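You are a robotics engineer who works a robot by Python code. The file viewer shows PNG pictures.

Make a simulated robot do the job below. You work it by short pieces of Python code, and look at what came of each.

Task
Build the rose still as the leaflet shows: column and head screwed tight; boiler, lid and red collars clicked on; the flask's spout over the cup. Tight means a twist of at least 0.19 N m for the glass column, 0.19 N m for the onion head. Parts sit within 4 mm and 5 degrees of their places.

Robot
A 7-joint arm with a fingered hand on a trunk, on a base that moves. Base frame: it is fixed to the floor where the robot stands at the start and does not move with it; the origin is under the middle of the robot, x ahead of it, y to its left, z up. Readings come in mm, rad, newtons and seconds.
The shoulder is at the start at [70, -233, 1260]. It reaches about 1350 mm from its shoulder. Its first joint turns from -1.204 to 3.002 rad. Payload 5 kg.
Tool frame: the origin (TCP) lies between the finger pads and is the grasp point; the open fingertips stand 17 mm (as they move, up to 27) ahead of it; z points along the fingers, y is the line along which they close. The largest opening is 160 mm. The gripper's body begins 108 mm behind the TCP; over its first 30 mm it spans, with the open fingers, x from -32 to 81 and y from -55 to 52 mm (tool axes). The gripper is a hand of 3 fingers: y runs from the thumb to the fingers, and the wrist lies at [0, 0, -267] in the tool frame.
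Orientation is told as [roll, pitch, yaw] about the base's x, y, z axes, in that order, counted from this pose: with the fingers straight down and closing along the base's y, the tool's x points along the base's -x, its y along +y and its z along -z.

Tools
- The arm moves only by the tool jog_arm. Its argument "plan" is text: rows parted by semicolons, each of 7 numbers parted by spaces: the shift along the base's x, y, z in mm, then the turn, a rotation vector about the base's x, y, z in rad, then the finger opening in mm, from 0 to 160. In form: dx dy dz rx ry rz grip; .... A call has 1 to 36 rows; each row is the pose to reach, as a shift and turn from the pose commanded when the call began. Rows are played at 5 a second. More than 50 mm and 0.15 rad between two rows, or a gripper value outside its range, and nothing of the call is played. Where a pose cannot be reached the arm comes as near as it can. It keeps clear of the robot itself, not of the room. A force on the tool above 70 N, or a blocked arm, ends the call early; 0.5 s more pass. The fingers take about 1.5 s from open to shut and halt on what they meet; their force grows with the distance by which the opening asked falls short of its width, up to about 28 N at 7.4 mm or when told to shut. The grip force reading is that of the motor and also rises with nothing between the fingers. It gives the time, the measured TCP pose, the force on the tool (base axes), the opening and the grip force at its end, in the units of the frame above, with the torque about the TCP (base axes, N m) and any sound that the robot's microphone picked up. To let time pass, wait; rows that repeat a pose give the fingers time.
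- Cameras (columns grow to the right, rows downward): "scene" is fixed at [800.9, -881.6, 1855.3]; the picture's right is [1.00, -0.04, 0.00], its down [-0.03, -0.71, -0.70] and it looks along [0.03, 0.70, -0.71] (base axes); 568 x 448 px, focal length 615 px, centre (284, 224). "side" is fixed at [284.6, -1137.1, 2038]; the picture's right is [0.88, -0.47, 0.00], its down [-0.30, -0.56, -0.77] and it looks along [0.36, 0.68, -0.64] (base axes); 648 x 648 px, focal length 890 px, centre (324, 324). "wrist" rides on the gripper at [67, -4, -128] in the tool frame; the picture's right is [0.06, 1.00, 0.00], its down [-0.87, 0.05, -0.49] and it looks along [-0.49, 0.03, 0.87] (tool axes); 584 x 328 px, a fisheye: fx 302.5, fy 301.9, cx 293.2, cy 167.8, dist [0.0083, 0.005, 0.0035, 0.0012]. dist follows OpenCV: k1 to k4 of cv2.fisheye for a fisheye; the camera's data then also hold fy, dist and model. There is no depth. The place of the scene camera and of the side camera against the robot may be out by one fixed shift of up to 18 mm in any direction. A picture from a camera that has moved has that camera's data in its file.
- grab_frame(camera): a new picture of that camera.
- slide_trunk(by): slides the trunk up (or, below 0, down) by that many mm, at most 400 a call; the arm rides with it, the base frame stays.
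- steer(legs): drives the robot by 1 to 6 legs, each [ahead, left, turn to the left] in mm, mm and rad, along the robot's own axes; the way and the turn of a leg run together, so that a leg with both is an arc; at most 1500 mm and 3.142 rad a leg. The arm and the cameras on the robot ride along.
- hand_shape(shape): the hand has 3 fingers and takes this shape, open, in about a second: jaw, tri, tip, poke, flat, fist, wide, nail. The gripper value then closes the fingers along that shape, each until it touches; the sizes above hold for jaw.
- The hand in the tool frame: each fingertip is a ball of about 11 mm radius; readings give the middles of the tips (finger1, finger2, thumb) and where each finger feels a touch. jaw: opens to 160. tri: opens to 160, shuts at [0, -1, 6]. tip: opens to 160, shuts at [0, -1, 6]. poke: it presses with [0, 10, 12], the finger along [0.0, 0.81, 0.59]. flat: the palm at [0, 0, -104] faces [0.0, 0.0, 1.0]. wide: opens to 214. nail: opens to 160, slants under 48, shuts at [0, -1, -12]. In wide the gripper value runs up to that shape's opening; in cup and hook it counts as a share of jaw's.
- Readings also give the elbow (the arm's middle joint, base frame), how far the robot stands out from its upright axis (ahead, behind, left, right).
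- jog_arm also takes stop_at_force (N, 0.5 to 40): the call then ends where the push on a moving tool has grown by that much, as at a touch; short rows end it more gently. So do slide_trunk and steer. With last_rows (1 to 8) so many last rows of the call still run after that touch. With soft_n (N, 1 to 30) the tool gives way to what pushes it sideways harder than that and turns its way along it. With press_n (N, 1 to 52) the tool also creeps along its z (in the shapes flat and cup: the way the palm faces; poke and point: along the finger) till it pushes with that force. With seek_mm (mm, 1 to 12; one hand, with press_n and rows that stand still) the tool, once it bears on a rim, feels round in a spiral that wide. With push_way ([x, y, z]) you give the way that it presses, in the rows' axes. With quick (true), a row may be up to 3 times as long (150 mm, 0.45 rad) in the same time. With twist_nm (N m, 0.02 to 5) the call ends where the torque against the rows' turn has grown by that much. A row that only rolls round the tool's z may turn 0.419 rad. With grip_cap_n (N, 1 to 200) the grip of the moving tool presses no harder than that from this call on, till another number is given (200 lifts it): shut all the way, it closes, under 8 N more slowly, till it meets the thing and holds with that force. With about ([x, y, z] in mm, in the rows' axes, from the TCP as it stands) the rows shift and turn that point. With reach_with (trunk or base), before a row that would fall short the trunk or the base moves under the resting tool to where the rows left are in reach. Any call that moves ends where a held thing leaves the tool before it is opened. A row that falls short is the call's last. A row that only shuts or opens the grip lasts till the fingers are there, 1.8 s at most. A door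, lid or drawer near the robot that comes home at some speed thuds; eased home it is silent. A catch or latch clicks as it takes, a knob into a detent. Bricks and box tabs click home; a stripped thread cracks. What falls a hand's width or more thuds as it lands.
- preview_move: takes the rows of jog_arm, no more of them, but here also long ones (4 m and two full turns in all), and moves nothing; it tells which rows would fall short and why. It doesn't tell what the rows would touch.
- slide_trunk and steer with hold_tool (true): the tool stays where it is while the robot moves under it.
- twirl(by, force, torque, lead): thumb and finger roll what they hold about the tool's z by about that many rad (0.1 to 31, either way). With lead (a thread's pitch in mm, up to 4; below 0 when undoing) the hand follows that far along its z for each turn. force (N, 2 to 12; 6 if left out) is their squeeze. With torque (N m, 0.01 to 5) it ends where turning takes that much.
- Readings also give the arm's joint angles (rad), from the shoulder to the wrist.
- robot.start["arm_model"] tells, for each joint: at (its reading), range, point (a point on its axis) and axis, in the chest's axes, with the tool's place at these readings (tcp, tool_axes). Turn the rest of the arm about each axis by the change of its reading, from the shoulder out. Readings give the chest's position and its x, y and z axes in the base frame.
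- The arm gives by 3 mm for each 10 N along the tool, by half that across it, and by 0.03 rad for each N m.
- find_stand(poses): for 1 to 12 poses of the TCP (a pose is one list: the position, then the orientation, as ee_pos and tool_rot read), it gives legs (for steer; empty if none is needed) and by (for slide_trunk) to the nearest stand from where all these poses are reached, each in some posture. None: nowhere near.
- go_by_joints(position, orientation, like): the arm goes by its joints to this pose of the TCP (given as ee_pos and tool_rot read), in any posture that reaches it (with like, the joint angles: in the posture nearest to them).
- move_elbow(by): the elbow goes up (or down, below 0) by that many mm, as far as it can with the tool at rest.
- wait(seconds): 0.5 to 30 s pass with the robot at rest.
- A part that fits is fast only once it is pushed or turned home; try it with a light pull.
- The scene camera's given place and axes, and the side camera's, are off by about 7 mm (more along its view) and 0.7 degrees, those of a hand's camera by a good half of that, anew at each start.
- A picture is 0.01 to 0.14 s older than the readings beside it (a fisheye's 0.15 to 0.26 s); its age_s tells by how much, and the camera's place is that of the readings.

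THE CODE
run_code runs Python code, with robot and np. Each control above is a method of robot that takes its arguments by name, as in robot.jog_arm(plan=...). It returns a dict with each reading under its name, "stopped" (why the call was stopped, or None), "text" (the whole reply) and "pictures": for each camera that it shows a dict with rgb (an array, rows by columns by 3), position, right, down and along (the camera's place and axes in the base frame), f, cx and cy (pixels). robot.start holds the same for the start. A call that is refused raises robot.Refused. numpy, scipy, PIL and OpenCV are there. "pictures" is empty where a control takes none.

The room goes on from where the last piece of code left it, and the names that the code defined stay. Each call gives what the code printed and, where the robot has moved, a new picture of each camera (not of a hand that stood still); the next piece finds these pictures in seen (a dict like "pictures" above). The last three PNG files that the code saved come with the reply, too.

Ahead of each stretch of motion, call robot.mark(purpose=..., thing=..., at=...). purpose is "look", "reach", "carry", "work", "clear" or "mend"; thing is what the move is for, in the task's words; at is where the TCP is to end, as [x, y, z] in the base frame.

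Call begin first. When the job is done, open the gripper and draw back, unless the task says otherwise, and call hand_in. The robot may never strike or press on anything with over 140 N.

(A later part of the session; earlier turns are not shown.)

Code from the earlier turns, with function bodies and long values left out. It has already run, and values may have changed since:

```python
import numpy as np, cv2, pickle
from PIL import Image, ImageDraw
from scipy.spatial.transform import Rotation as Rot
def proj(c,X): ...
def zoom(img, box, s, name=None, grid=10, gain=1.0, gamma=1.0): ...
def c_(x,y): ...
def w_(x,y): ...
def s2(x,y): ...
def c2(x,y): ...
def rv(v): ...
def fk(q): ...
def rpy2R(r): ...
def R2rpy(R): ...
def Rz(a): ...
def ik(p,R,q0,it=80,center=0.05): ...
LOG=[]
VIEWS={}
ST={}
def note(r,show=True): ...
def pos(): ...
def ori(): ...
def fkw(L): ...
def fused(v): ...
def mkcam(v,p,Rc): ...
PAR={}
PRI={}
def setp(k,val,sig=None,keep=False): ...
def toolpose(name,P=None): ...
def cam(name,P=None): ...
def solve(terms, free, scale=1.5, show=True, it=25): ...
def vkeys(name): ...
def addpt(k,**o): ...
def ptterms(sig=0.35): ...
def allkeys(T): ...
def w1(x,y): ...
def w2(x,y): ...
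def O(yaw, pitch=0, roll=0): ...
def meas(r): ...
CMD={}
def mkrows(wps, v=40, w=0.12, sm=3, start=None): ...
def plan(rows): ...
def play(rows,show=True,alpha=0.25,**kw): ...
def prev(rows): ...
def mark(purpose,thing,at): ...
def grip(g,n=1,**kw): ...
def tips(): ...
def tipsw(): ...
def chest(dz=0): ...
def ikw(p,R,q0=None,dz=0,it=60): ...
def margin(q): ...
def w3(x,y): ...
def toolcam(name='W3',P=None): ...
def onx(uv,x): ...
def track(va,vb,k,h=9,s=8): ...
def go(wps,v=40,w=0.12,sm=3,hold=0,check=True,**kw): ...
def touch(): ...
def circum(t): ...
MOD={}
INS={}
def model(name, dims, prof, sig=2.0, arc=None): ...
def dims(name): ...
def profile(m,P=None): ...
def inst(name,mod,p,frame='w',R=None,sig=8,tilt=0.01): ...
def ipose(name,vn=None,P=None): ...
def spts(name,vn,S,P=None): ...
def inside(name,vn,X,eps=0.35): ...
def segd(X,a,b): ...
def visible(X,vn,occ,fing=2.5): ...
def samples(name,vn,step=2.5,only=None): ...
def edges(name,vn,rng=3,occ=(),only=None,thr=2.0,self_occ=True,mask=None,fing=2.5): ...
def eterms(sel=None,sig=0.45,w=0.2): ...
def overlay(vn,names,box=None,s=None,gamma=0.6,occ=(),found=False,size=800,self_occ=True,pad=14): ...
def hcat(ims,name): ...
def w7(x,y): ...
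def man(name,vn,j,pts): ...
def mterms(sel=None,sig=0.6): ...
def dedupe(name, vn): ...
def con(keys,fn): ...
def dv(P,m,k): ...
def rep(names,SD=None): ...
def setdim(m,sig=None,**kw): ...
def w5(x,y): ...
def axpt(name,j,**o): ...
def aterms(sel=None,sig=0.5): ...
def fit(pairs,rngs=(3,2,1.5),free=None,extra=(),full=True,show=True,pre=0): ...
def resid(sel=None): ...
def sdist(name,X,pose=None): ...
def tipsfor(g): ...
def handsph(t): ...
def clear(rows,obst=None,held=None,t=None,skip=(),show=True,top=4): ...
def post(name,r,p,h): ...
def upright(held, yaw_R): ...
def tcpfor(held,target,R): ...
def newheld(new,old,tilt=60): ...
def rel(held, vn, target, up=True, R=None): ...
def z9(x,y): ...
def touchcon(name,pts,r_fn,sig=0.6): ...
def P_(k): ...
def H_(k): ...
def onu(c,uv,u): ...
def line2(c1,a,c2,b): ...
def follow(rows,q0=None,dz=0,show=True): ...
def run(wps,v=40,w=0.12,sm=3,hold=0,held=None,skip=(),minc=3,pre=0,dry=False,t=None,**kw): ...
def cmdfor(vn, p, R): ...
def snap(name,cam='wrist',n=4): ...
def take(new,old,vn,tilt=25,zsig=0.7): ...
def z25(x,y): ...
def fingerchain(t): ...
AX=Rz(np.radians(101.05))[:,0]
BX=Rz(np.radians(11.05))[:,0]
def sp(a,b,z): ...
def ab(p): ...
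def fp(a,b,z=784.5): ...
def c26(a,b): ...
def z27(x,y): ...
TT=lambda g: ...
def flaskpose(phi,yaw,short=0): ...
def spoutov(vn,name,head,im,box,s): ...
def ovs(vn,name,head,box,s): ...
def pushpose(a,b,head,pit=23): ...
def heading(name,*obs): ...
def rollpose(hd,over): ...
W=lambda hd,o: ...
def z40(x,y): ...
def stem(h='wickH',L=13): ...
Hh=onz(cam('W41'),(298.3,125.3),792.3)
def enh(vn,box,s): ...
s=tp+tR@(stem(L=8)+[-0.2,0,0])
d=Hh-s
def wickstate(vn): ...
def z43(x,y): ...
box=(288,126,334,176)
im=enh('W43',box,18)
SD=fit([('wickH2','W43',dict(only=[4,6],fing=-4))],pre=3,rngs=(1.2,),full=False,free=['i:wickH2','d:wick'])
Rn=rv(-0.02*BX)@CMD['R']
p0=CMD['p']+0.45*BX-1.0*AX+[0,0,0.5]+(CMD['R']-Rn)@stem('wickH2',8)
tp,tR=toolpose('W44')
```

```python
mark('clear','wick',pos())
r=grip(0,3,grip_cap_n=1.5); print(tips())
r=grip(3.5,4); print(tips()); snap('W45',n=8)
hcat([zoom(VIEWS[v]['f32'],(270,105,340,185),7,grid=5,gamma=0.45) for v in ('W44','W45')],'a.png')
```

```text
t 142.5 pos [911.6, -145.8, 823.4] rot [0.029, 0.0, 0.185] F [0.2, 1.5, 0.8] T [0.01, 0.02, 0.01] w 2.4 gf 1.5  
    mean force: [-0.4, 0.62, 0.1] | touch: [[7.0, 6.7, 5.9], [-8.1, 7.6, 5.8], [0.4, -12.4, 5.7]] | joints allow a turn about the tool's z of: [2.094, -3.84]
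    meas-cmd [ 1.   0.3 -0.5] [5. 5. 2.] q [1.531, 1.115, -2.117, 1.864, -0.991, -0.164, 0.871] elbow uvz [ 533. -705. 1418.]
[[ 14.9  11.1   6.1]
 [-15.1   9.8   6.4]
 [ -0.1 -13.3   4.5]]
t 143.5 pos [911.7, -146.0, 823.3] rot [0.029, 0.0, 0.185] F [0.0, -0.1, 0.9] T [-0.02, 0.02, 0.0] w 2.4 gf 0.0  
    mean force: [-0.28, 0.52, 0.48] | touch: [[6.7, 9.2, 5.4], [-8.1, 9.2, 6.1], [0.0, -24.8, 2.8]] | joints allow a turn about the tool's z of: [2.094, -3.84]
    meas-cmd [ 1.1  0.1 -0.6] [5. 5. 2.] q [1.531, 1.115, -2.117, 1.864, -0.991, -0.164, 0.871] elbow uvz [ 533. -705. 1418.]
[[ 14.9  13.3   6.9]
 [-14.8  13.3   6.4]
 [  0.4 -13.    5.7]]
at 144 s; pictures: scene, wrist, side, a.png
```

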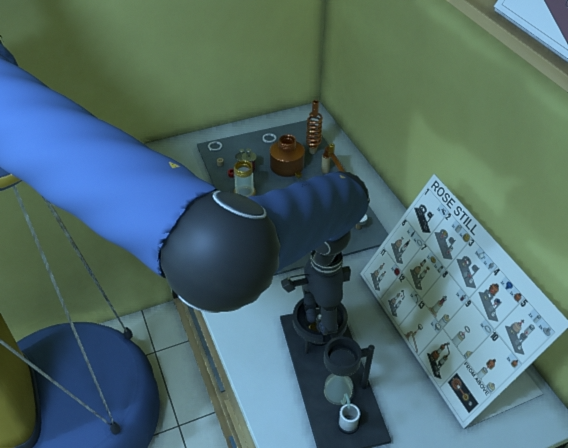

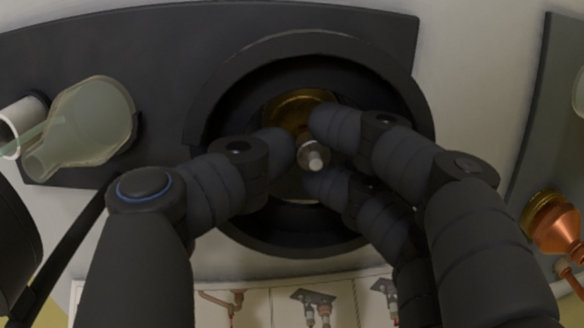

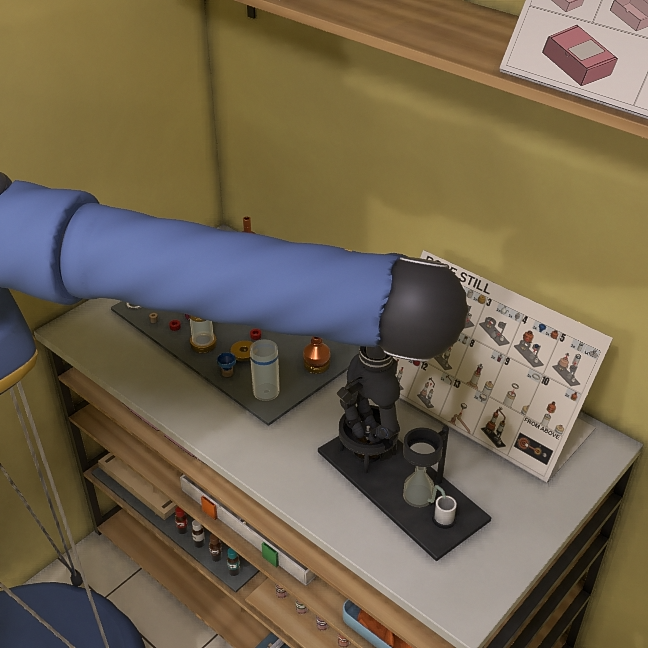

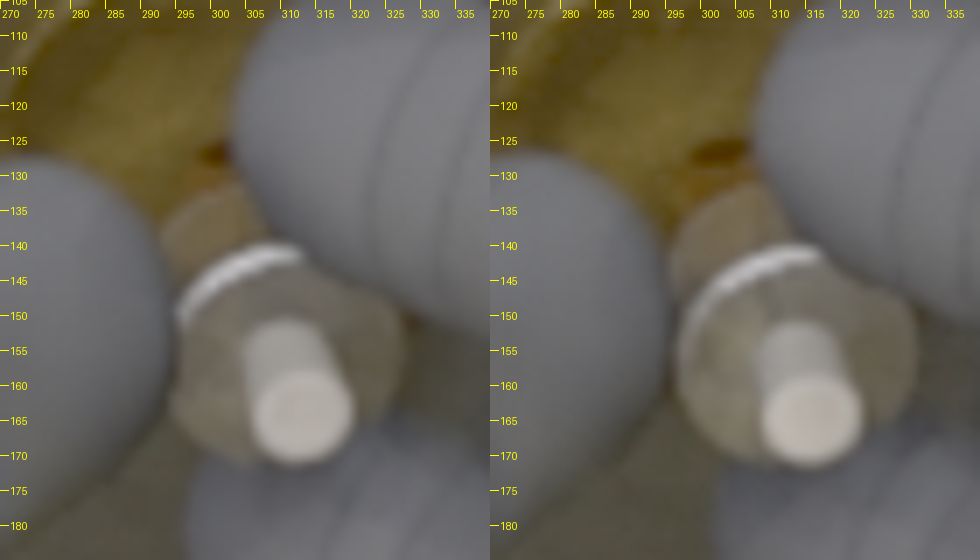

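```python
import inspect, glob
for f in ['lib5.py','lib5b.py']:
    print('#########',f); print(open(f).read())
snap('W46',n=8)
box=(255,95,365,205)
hcat([zoom(enh(VIEWS[v]['f32']) if False else VIEWS[v]['rgb'],box,5,gamma=0.7) for v in ('W41','W44','W46')],'a.png')
Image.fromarray(VIEWS['W46']['rgb']).resize((1168,656),Image.BICUBIC).save('b.png')
print(ST['r']['text'])
```

```text
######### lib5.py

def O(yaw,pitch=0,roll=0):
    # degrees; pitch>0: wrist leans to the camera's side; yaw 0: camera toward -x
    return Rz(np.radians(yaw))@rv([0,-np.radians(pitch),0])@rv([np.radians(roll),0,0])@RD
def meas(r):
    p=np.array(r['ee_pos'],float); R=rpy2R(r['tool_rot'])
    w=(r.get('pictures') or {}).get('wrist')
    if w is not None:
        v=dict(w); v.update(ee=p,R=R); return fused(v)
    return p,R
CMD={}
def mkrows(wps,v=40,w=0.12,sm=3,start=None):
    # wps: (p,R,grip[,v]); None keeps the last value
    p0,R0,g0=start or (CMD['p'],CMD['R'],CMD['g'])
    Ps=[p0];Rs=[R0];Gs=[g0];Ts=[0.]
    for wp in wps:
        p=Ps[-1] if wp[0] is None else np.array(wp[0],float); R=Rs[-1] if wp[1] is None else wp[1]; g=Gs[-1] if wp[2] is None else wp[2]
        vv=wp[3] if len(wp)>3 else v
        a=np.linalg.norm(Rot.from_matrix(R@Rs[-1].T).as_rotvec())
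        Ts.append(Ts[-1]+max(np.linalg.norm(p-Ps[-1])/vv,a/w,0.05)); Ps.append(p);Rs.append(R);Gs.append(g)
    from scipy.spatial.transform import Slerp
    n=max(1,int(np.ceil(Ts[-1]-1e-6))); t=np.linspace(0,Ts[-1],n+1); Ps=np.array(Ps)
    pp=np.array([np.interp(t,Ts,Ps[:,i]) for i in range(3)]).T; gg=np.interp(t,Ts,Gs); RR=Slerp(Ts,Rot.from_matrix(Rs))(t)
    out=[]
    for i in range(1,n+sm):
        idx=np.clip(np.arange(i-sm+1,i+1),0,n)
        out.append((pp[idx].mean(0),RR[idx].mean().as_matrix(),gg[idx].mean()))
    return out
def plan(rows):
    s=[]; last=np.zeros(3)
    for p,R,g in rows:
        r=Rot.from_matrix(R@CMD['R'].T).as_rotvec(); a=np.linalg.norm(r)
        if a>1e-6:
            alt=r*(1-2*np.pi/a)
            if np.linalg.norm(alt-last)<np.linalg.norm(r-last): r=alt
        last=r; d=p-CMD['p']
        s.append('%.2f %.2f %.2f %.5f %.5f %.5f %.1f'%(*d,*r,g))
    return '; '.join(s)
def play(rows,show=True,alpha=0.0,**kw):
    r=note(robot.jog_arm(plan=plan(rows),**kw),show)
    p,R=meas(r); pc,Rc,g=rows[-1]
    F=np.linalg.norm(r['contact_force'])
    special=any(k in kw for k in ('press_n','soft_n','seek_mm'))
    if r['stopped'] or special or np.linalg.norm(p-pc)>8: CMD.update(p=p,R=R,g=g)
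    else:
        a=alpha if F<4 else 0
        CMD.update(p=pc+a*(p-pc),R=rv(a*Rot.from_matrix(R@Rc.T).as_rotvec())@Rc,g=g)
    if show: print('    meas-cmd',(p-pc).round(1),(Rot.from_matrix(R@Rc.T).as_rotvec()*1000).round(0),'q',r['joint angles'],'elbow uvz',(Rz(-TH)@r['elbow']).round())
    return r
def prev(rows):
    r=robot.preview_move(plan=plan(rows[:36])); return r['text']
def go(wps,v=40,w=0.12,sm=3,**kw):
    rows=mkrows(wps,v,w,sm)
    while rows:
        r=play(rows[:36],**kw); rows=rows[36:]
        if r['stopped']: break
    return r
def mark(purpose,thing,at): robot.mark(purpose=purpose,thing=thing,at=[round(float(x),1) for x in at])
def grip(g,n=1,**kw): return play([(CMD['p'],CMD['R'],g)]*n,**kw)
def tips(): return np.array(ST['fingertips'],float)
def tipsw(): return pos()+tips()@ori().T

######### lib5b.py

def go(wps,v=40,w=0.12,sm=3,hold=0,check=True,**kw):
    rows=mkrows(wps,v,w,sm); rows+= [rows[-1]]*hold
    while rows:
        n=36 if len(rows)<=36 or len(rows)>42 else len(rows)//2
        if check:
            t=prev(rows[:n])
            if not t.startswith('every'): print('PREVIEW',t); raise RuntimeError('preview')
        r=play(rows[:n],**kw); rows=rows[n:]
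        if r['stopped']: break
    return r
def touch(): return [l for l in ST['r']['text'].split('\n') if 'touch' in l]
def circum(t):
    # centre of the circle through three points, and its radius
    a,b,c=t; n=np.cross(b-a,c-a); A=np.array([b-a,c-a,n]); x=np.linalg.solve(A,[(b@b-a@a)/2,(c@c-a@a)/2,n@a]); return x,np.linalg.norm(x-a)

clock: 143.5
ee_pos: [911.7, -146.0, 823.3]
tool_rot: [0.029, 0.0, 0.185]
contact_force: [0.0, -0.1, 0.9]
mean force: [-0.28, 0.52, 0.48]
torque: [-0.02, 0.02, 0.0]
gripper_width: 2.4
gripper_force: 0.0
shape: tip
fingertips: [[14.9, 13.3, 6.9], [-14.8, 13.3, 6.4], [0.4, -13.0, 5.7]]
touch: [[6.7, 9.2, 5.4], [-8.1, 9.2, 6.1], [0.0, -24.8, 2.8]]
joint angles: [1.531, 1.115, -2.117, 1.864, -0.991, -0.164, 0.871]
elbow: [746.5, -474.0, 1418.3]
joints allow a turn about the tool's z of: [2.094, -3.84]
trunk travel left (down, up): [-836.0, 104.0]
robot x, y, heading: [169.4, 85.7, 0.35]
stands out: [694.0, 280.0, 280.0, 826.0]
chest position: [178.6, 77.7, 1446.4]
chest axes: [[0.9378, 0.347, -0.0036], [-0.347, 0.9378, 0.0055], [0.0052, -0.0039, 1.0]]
at 144 s; pictures: a.png, b.png
```

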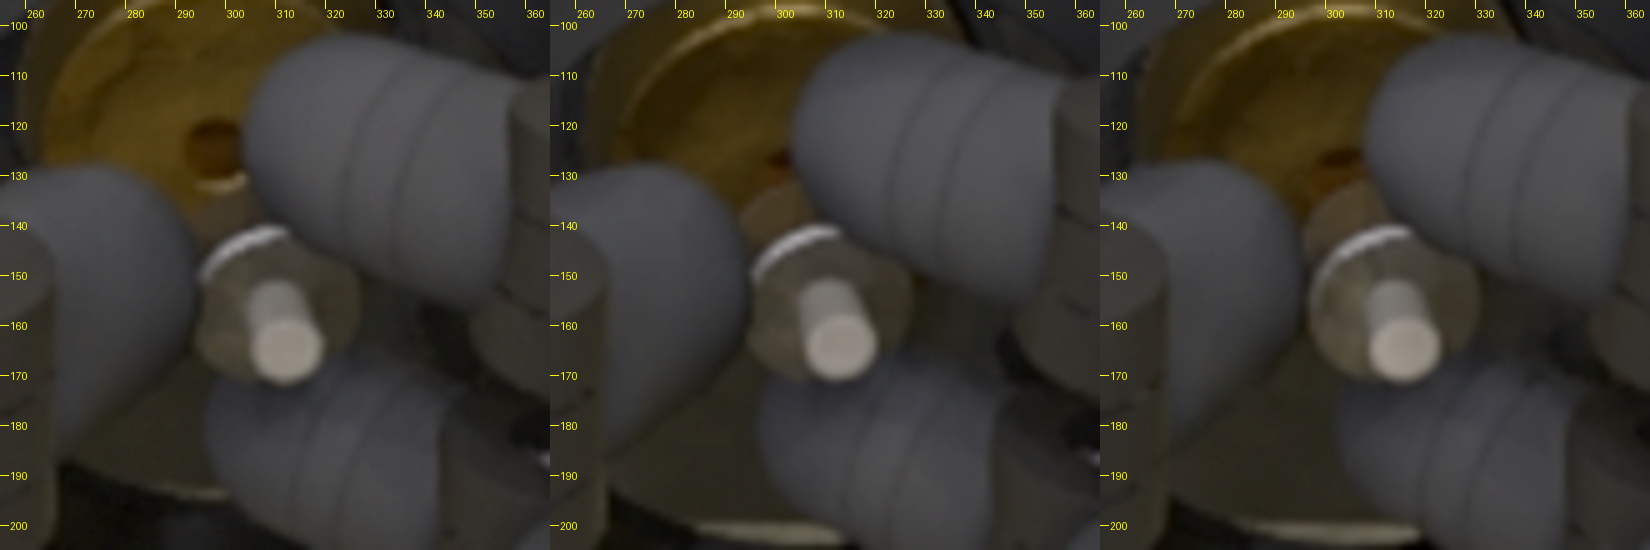

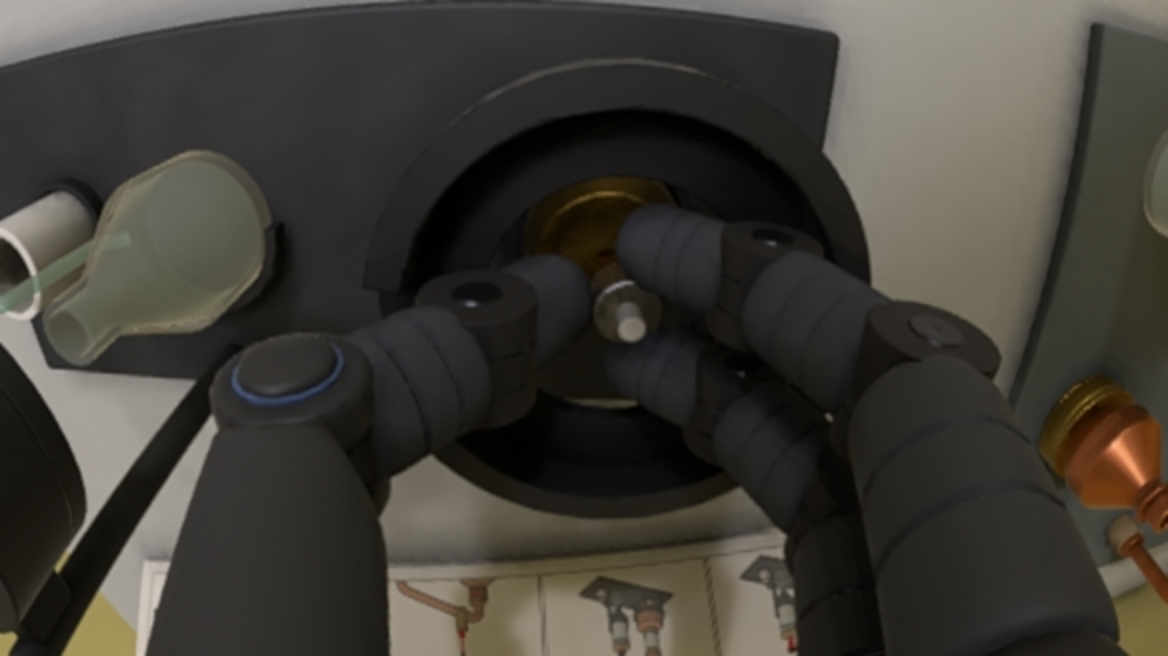

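```python
for v in ('W44','W45','W46'):
    wickstate(v); print(toolpose(v)[0].round(2),ab(toolpose(v)[0]).round(2),VIEWS[v]['tips'].tolist(),VIEWS[v].get('cmd',[0])[0])
for l in LOG[-6:]:
    print(l['clock'],l['ee_pos'],l['contact_force'],l['gripper_width'],l['gripper_force'],l['fingertips'],l.get('touch'))
print(PAR['i:wickH'],PAR['i:wickH2'],stem(L=8),stem('wickH2',8))
```

```text
W44 px shift tip, collar [array([ 0.6, -0.5]), array([ 0.4, -0.3])] hole-stem [-0.4  0.8 -9.6] in tool [0.2 0.6 9.7]
[ 911.1 -145.   823.3] [ -4.1   0.5 823.3] [[14.2, 11.0, 6.7], [-15.1, 9.8, 6.4], [0.2, -12.8, 4.0]] [ 910.6 -146.1  823.9]
W45 px shift tip, collar [array([ 3.2, -0.3]), array([ 4.3, -0.2])] hole-stem [-0.4  1.  -9.8] in tool [0.2 0.7 9.8]
[ 911.1 -145.1  823.4] [ -4.2   0.5 823.4] [[14.9, 13.3, 6.9], [-14.8, 13.3, 6.4], [0.4, -13.0, 5.7]] [ 910.6 -146.1  823.9]
W46 px shift tip, collar [array([ 3.2, -0.3]), array([ 4.3, -0.2])] hole-stem [-0.4  1.  -9.8] in tool [0.2 0.7 9.8]
[ 911.1 -145.1  823.4] [ -4.2   0.5 823.4] [[14.9, 13.3, 6.9], [-14.8, 13.3, 6.4], [0.4, -13.0, 5.7]] [ 910.6 -146.1  823.9]
139.5 [910.7, -146.3, 823.1] [-1.0, 0.7, 0.7] 3.9 5.0 [[14.7, 10.6, 6.1], [-15.1, 9.8, 6.4], [-0.2, -12.8, 4.1]] [[6.9, 6.6, 6.4], [-8.0, 7.3, 6.6], [-1.0, -11.2, 4.4]]
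140.0 [910.7, -146.3, 823.1] [0.0, 1.5, 0.7] 3.9 4.2 [[14.7, 10.6, 6.1], [-15.1, 9.8, 6.4], [-0.2, -12.8, 4.1]] [[6.8, 7.2, 5.2], [-8.0, 6.9, 5.9], [-0.6, -10.0, 4.1]]
140.9 [909.4, -144.7, 823.9] [0.2, 0.1, 0.9] 2.6 3.2 [[14.2, 11.0, 6.7], [-15.1, 9.8, 6.4], [0.2, -12.8, 4.0]] [[6.7, 6.4, 6.1], [-7.9, 7.5, 6.0], [0.5, -7.1, 5.1]]
141.8 [911.7, -145.9, 823.2] [-0.5, 0.9, 0.4] 3.0 3.3 [[14.2, 11.0, 6.7], [-15.1, 9.8, 6.4], [0.2, -12.8, 4.0]] [[7.1, 6.8, 6.0], [-8.6, 7.1, 5.4], [0.1, -9.1, 4.3]]
142.5 [911.6, -145.8, 823.4] [0.2, 1.5, 0.8] 2.4 1.5 [[14.9, 11.1, 6.1], [-15.1, 9.8, 6.4], [-0.1, -13.3, 4.5]] [[7.0, 6.7, 5.9], [-8.1, 7.6, 5.8], [0.4, -12.4, 5.7]]
143.5 [911.7, -146.0, 823.3] [0.0, -0.1, 0.9] 2.4 0.0 [[14.9, 13.3, 6.9], [-14.8, 13.3, 6.4], [0.4, -13.0, 5.7]] [[6.7, 9.2, 5.4], [-8.1, 9.2, 6.1], [0.0, -24.8, 2.8]]
[  0.1   2.6  13.5 -65.5   2.3] [  0.3   3.8  13.5 -38.2  10. ] [ 0.2  1.6 21.4] [ 0.4  3.  21.4]
at 144 s; pictures: none, as the robot has not moved
```

```python
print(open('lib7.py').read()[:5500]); print(dims('wick') if 'wick' in MOD else MOD.keys()); print(INS['wickH'],MOD[INS['wickH']['mod']])
box=(285,115,340,180)
snap('W46',n=24)
zoom(VIEWS['W46']['f32'],box,16,'a.png',grid=5,gain=1.8,gamma=0.8);
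```

```text
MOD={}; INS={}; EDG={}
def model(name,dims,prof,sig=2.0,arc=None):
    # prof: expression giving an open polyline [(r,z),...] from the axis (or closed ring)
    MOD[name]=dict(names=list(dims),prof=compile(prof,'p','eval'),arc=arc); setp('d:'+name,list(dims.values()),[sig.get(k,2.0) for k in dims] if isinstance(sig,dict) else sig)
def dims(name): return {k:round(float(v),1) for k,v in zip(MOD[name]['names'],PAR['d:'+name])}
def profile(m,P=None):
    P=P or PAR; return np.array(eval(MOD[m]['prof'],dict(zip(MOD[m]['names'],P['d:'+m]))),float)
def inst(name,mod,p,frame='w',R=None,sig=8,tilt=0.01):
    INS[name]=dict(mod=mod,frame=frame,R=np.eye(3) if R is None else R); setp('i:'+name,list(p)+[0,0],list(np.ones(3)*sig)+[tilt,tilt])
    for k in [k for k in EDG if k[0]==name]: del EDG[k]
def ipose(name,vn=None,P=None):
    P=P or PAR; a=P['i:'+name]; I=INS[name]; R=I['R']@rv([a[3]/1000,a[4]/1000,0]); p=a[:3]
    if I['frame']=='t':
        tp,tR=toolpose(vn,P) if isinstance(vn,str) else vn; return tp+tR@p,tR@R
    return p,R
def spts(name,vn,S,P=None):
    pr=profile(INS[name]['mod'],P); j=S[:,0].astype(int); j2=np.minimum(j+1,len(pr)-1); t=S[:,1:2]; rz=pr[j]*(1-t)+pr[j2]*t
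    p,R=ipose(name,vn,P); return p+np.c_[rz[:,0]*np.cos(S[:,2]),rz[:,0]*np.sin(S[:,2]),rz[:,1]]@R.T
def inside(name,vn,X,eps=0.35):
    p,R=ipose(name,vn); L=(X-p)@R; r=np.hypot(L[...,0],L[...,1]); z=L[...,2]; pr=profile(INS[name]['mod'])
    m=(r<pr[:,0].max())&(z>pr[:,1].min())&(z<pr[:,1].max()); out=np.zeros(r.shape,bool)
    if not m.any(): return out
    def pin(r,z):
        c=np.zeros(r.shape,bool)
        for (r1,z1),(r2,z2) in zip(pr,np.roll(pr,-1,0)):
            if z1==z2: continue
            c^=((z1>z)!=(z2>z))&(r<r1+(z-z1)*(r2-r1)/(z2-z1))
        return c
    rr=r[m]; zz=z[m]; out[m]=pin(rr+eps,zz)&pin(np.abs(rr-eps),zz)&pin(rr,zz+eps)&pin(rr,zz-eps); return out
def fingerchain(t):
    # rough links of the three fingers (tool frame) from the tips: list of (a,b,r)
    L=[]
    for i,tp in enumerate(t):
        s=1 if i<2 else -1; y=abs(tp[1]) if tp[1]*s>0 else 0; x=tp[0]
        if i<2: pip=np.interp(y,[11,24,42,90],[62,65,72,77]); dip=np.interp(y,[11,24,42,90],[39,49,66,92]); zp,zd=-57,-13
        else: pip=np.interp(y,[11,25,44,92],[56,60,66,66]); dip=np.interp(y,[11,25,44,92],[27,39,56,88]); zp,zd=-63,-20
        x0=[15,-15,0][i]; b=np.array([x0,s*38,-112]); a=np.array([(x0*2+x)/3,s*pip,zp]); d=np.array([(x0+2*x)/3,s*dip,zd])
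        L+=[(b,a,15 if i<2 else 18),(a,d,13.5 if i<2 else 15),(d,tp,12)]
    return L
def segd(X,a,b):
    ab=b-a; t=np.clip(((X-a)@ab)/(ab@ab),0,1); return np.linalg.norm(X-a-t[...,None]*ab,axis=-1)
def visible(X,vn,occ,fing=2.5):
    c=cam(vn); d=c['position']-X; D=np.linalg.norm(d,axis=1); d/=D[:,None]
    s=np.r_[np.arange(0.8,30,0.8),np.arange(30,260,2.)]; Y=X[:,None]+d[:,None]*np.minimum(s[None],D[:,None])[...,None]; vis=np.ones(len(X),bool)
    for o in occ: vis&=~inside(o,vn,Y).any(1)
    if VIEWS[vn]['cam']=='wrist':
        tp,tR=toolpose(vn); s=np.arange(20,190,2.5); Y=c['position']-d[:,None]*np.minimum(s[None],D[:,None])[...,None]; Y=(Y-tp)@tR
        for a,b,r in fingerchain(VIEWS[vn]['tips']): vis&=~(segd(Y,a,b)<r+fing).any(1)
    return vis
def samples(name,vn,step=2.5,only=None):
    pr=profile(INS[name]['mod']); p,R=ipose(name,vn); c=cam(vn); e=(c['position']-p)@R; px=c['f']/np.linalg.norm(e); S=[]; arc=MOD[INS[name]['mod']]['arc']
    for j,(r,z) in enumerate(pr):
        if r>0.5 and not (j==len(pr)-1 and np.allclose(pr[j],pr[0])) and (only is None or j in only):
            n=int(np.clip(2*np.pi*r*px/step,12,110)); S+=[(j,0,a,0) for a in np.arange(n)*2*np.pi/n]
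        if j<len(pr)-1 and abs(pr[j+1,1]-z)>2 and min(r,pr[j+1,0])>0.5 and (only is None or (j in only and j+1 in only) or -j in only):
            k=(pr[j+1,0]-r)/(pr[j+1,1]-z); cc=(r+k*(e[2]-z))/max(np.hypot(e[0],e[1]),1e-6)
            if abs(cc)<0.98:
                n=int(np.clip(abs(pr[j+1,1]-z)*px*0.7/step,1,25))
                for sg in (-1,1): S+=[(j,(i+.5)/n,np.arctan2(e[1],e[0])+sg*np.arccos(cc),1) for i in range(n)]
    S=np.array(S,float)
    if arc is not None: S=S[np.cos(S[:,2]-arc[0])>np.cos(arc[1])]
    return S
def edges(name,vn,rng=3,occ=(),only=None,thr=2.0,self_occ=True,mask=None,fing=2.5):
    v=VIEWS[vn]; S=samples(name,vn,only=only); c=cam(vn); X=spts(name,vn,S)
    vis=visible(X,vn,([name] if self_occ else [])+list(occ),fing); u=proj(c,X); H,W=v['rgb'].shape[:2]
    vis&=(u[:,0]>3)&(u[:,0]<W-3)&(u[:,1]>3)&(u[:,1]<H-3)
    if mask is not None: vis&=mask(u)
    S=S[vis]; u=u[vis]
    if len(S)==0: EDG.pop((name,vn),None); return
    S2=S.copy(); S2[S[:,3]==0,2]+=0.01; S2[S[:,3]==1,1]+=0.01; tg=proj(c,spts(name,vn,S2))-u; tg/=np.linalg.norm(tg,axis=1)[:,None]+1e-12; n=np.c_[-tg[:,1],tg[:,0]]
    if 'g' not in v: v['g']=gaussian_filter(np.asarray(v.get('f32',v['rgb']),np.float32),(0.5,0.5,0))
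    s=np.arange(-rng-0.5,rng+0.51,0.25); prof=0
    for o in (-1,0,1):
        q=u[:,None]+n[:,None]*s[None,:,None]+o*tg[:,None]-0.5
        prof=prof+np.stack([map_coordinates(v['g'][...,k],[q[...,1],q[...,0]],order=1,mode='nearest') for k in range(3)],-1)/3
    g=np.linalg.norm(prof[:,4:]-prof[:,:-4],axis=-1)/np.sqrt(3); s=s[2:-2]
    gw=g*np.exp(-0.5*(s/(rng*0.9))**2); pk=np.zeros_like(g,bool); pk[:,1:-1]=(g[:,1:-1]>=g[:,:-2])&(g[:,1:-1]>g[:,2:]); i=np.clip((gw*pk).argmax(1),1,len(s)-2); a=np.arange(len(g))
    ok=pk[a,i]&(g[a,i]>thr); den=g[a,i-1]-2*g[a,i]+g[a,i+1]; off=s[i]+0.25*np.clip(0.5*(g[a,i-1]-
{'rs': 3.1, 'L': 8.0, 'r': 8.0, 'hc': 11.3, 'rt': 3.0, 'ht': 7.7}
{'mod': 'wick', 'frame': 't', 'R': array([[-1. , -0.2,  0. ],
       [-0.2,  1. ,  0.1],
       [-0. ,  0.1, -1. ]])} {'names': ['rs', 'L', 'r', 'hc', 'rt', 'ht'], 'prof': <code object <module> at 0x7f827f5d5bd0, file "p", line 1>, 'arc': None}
at 144 s; pictures: a.png
```

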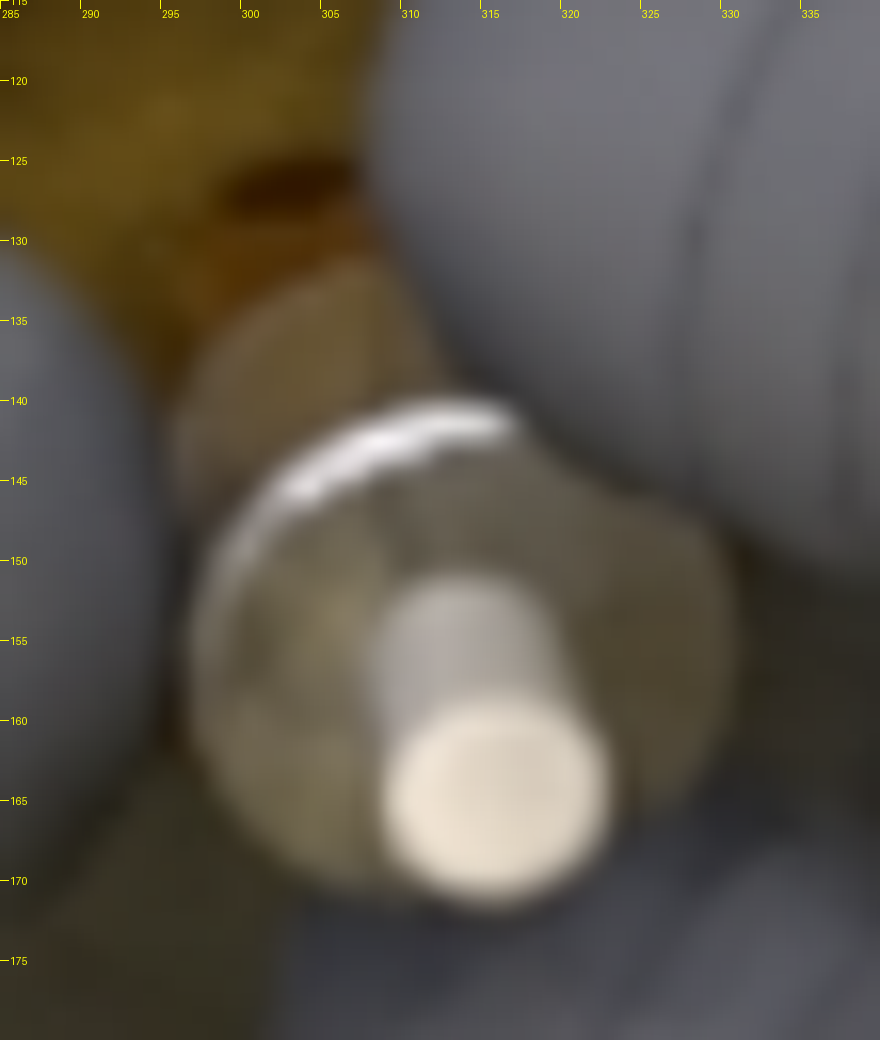

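```python
print(profile('wick'))
newheld('wickH3','wickH2'); PAR['i:wickH3'][1]+=1.5; PRI['i:wickH3'][0][1]+=1.5
PRI['i:wickH3'][1][2]=0.7
SD=fit([('wickH3','W46',dict(fing=-3,thr=1.0))],rngs=(2,1.5,1.2),full=False,free=['i:wickH3'])
rep(['wickH3'],SD)
tp,tR=toolpose('W46'); st=tp+tR@stem('wickH3',8); print('stem',st,'hole-stem in tool',tR.T@(Hh-st),'axis',ipose('wickH3','W46')[1][:,2].round(3))
c=cam('W46'); print('hole px',proj(c,Hh),'above',proj(c,Hh+[0,0,9.7]),'stem px',proj(c,st))
im=zoom(VIEWS['W46']['f32'],box,16,None,grid=5,gain=1.8,gamma=0.8); d=ImageDraw.Draw(im)
def dots(d,X,c,box,s,col,r=2):
    for u in proj(c,X): x=(u[0]-box[0])*s; y=(u[1]-box[1])*s; d.ellipse([x-r,y-r,x+r,y+r],fill=col)
th=np.linspace(0,2*np.pi,40); circ=np.c_[np.cos(th),np.sin(th),0*th]
p,R=ipose('wickH3','W46')
for r_,z_ in profile('wick'):
    if r_>0: dots(d,p+(circ*r_+[0,0,z_])@R.T,c,box,16,(0,255,0))
dots(d,Hh+circ*4,c,box,16,(255,0,255))
im.save('a.png')
```

```text
[[ 0.  -8. ]
 [ 3.1 -8. ]
 [ 3.1  0. ]
 [ 8.   0. ]
 [ 8.  11.3]
 [ 3.  11.3]
 [ 3.  19. ]
 [ 0.  19. ]]
rms 0.82 n 62 it 3
wickH3 [ 0.3  5.3 13.3 -8.  10.4] [ 0.4  0.2  0.6 15.3 19. ] {'rs': 3.1, 'L': 8.0, 'r': 8.0, 'hc': 11.3, 'rt': 3.0, 'ht': 7.7}
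stem [ 909.7 -139.9  802.2] hole-stem in tool [-0.1 -2.4  9.9] axis [-0.  0.  1.]
hole px [[303.8 131.4]] above [[305.  138.7]] stem px [[309.1 138.8]]
at 144 s; pictures: a.png
```

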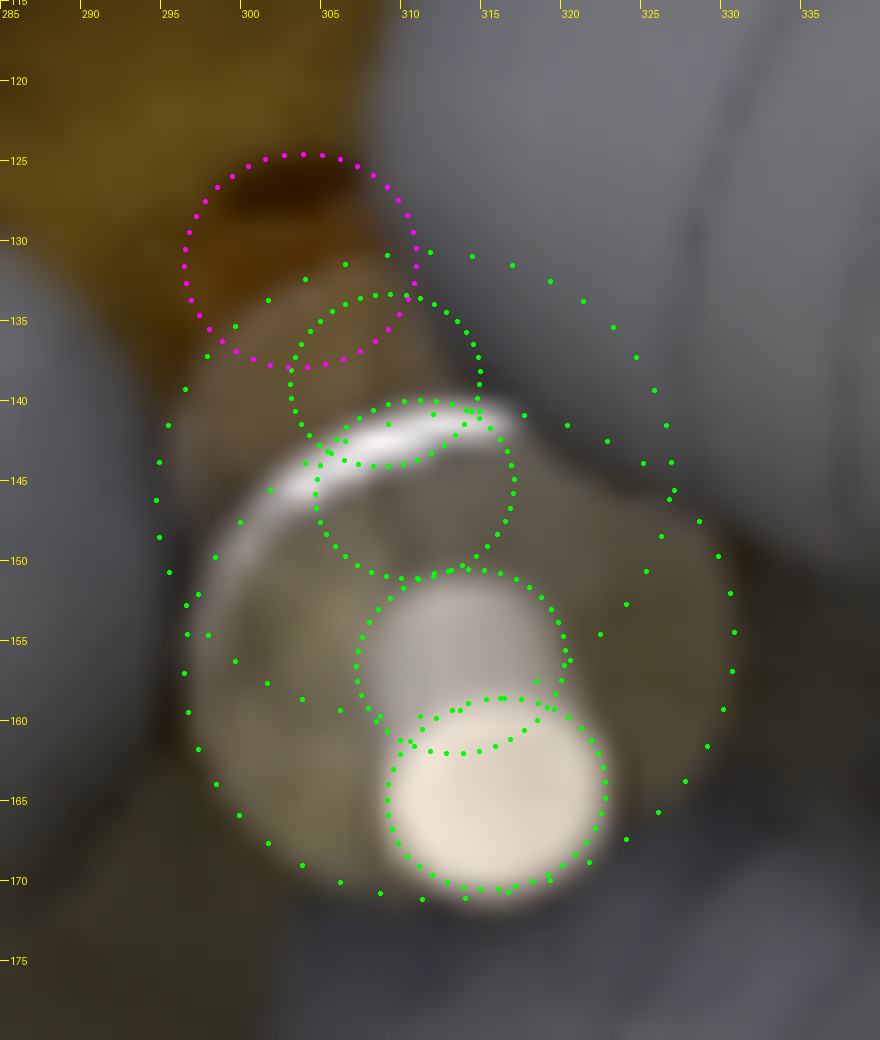

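```python
tp,tR=toolpose('W46'); s_t=stem('wickH3',8); st=tp+tR@s_t
print(ipose('wickH3','W46')[1][:,2].tolist())
yh=tR[:,1].copy(); yh[2]=0; yh/=np.linalg.norm(yh)
want=np.array([Hh[0],Hh[1],st[2]+2.5])+0.3*yh
R1=tR@rv([0.04,0,0]); p1=want-R1@s_t
pc,Rc=cmdfor('W46',p1,R1); print(p1-tp,ab(p1))
mark('carry','wick',p1)
rows=[(CMD['p'],CMD['R'],0)]*3+[((CMD['p']+pc)/2+[0,0,0.5],Rot.from_matrix([CMD['R'],Rc]).mean().as_matrix(),0)]+[(pc,Rc,0)]*4
r=play(rows,grip_cap_n=2.5); print(r['fingertips'],touch())
snap('W47',n=12); wickstate('W47')
tp,tR=toolpose('W47'); st=tp+tR@s_t; print('release-state stem minus hole',(st-Hh).round(2).tolist(),float((st-Hh)@yh),(tp-p1).round(2).tolist())
box=(270,105,350,185)
hcat([zoom(VIEWS[v]['f32'],box,8,gain=1.8,gamma=0.8) for v in ('W46','W47')],'a.png')
```

```text
[-0.0019659743376928226, 0.03790550844495034, 0.9992793940507494]
[ 0.3 -0.9  2.7] [ -5.2   0.6 826.1]
t 145.3 pos [910.1, -147.9, 827.1] rot [-0.013, 0.002, 0.189] F [-0.1, 0.4, -0.4] T [0.01, -0.02, 0.04] w 0.0 gf 2.3  
    mean force: [-0.22, -0.29, -0.24] | touch: [[7.2, 8.3, 5.3], [-7.9, 8.2, 5.9], [-0.1, -2.3, 6.2]] | joints allow a turn about the tool's z of: [2.094, -3.84]
    meas-cmd [-0.9 -0.8  0.5] [3. 7. 6.] q [1.538, 1.094, -2.121, 1.869, -1.03, -0.19, 0.897] elbow uvz [ 543. -701. 1416.]
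[[15.3, 11.4, 7.2], [-14.3, 10.6, 7.3], [0.4, -13.0, 5.7]] ['touch: [[7.2, 8.3, 5.3], [-7.9, 8.2, 5.9], [-0.1, -2.3, 6.2]]']
W47 px shift tip, collar [array([ 2.4, -0.2]), array([ 2.6, -0.1])] hole-stem [ -1.   4. -12.] in tool [ 0.3  4.3 11.9]
release-state stem minus hole [0.1, -1.01, 12.05] -1.0115611498393244 [0.2, -1.2, -0.38]
at 145 s; pictures: scene, wrist, side, a.png
```

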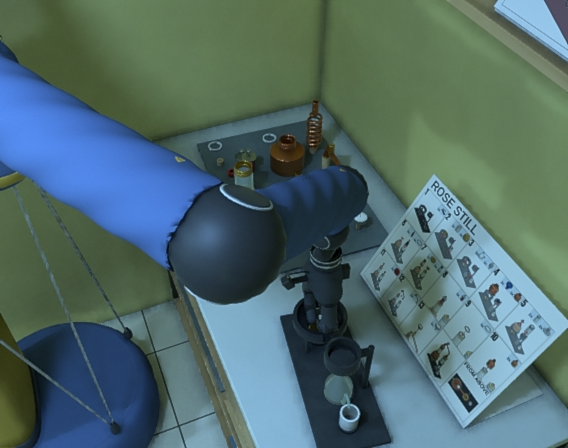

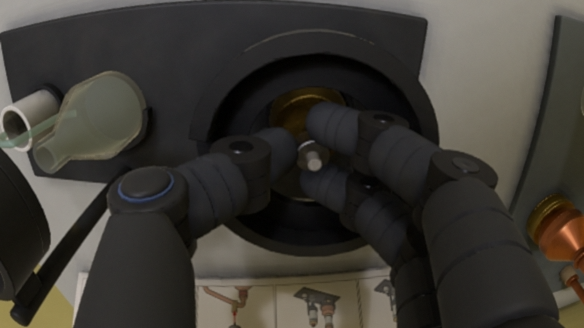

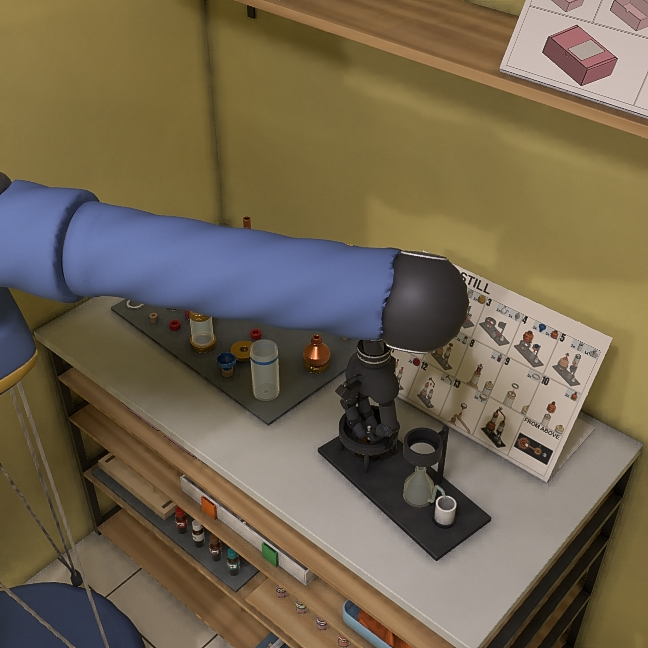

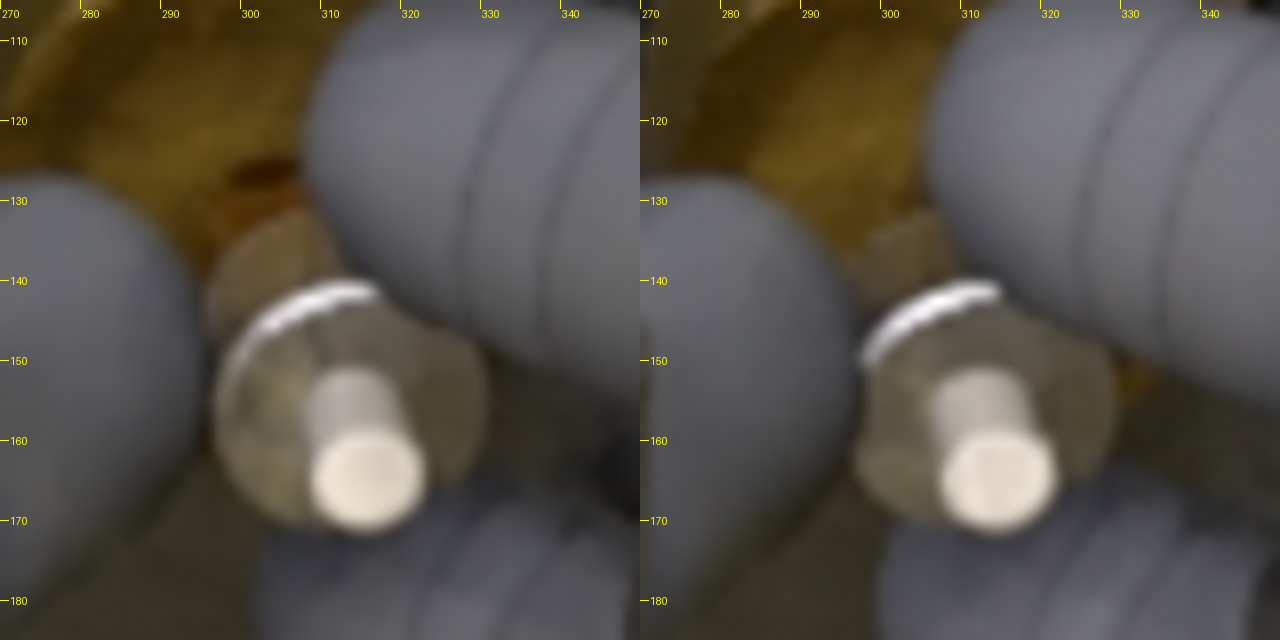

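```python
newheld('wickH4','wickH3'); PAR['i:wickH4'][1]-=0.7; PRI['i:wickH4'][0][1]-=0.7; PRI['i:wickH4'][1][2]=0.7; PRI['i:wickH4'][1][3:]=25
SD=fit([('wickH4','W47',dict(fing=-3,thr=1.0))],rngs=(2,1.5,1.2),full=False,free=['i:wickH4']); rep(['wickH4'],SD)
tp,tR=toolpose('W47'); s4=stem('wickH4',8); st=tp+tR@s4; print('now stem-hole',(st-Hh).round(2).tolist(),ipose('wickH4','W47')[1][:,2].round(3).tolist())
s_r=(s4+stem('wickH3',8))/2
want=np.array([Hh[0],Hh[1],st[2]-1.0])+0.15*yh
R1=tR@rv([-0.015,0,0]); p1=want-R1@s_r
pc,Rc=cmdfor('W47',p1,R1); print((p1-tp).round(2).tolist(),ab(p1))
mark('carry','wick',p1)
r=play([(pc,Rc,0)]*4); print(r['fingertips'],touch())
snap('W48',n=12); wickstate('W48')
tp,tR=toolpose('W48'); st=tp+tR@s_r; print('release-state stem minus hole',(st-Hh).round(2).tolist(),float((st-Hh)@yh),(tp-p1).round(2).tolist())
hcat([zoom(VIEWS[v]['f32'],box,8,gain=1.8,gamma=0.8) for v in ('W47','W48')],'a.png')
```

```text
rms 0.83 n 60 it 3
wickH4 [ 0.3  4.8 13.4 -8.3 16.7] [ 0.4  0.2  0.6 14.5 16.2] {'rs': 3.1, 'L': 8.0, 'r': 8.0, 'hc': 11.3, 'rt': 3.0, 'ht': 7.7}
now stem-hole [0.17, -1.58, 12.01] [-0.002, 0.082, 0.997]
[-0.1, 1.13, -1.08] [ -5.3   0.7 824.6]
t 146.2 pos [912.0, -146.0, 824.6] rot [0.0, -0.002, 0.189] F [-0.2, -0.1, -0.7] T [-0.01, 0.0, -0.02] w 0.0 gf 2.2  
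    mean force: [-0.04, -0.05, 0.08] | touch: [[7.1, 8.2, 6.3], [-7.8, 7.8, 6.3], [-0.7, -2.0, 5.5]] | joints allow a turn about the tool's z of: [2.094, -3.84]
    meas-cmd [ 1.1 -0.  -0.9] [2. 3. 6.] q [1.534, 1.1, -2.117, 1.866, -1.016, -0.183, 0.887] elbow uvz [ 538. -702. 1417.]
[[15.3, 11.4, 7.2], [-14.3, 10.6, 7.3], [0.4, -13.0, 5.7]] ['touch: [[7.1, 8.2, 6.3], [-7.8, 7.8, 6.3], [-0.7, -2.0, 5.5]]']
W48 px shift tip, collar [array([ 2.4, -0.3]), array([ 2.6, -0.1])] hole-stem [ -1.6   2.  -10.9] in tool [ 1.2  2.3 10.9]
release-state stem minus hole [0.65, 0.7, 10.98] 0.5689746778943294 [0.64, 0.54, -0.04]
at 146 s; pictures: scene, wrist, side, a.png
```

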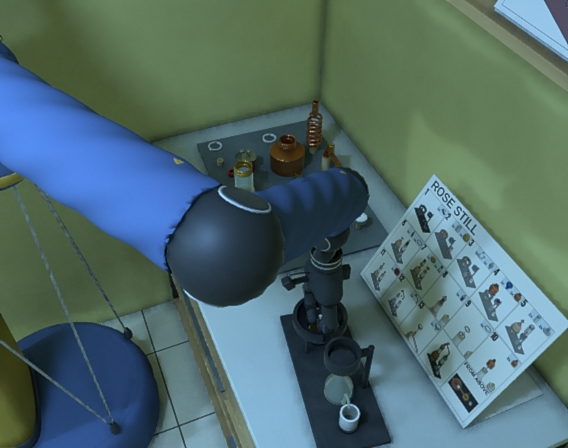

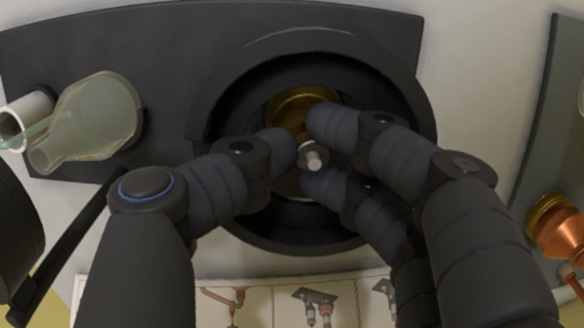

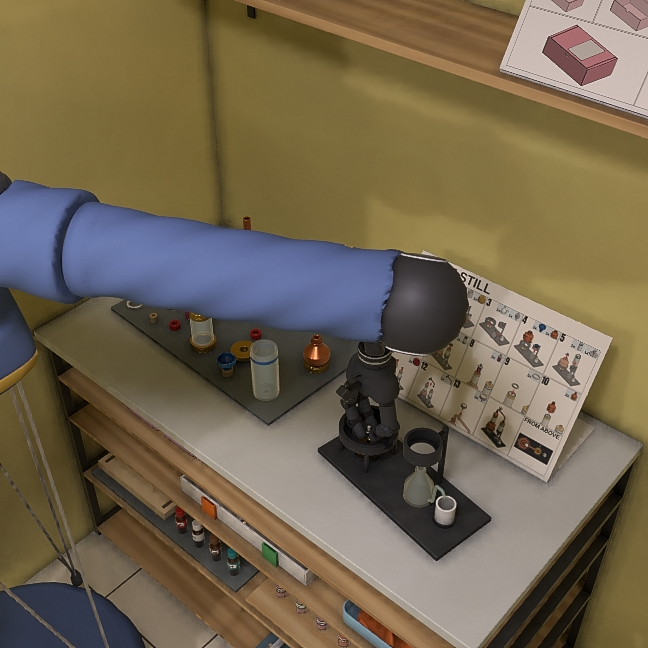

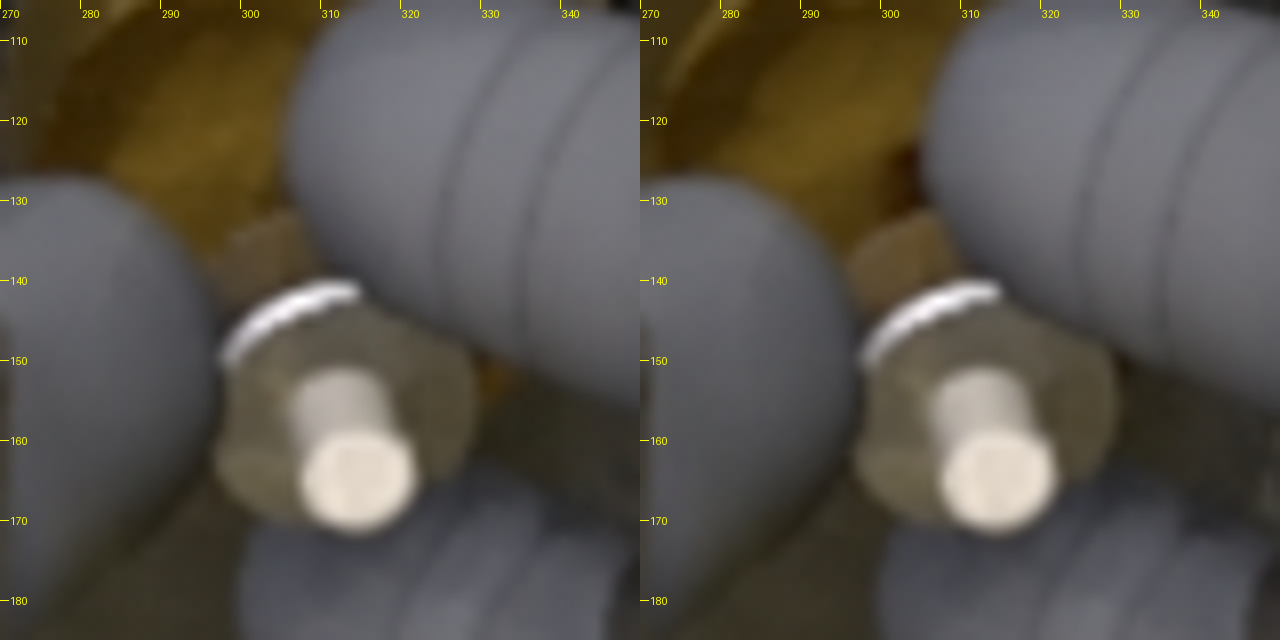

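```python
pc=CMD['p']+np.array([-0.5,-0.35,-0.3]); Rc=CMD['R']
r=play([(pc,Rc,0)]*4); print(r['fingertips'],touch())
snap('W49',n=12); wickstate('W49')
tp,tR=toolpose('W49'); st=tp+tR@s_r; print('release-state stem minus hole',(st-Hh).round(2).tolist(),float((st-Hh)@yh),PAR['v:W49'])
resid(lambda a,b:b=='W49')
im=zoom(VIEWS['W49']['f32'],(285,110,340,180),12,None,grid=5,gain=1.8,gamma=0.8); d=ImageDraw.Draw(im); c=cam('W49')
dots(d,Hh+circ*4,c,(285,110,340,180),12,(255,0,255)); dots(d,st+circ*3.1-[0,0,st[2]-Hh[2]],c,(285,110,340,180),12,(0,255,0)); im.save('a.png')
```

```text
t 147.1 pos [911.5, -146.4, 824.3] rot [0.0, -0.002, 0.189] F [-0.7, 0.3, -0.8] T [-0.01, -0.02, -0.01] w 0.0 gf 2.7  
    mean force: [-0.14, 0.28, -0.06] | touch: [[7.6, 8.0, 5.7], [-8.2, 7.9, 6.2], [0.1, -1.6, 6.4]] | joints allow a turn about the tool's z of: [2.094, -3.84]
    meas-cmd [ 1.1 -0.1 -0.9] [2. 3. 6.] q [1.532, 1.101, -2.117, 1.868, -1.016, -0.183, 0.887] elbow uvz [ 541. -697. 1414.]
[[15.3, 11.4, 7.2], [-14.3, 10.6, 7.3], [0.4, -13.0, 5.7]] ['touch: [[7.6, 8.0, 5.7], [-8.2, 7.9, 6.2], [0.1, -1.6, 6.4]]']
W49 px shift tip, collar [array([ 2.4, -0.3]), array([ 2.6, -0.1])] hole-stem [ -0.7   2.6 -10.3] in tool [ 0.2  2.6 10.3]
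release-state stem minus hole [-0.2, 0.17, 10.34] 0.20879796468703363 [-0.7  0.2 -0.7  0.5 -1.  -0.6]
tripod/W49 n171/177 0.44; holder/W49 n55/62 0.37; cup/W49 n94/110 0.57; burner/W49 n18/24 0.37;
at 147 s; pictures: scene, wrist, side, a.png
```

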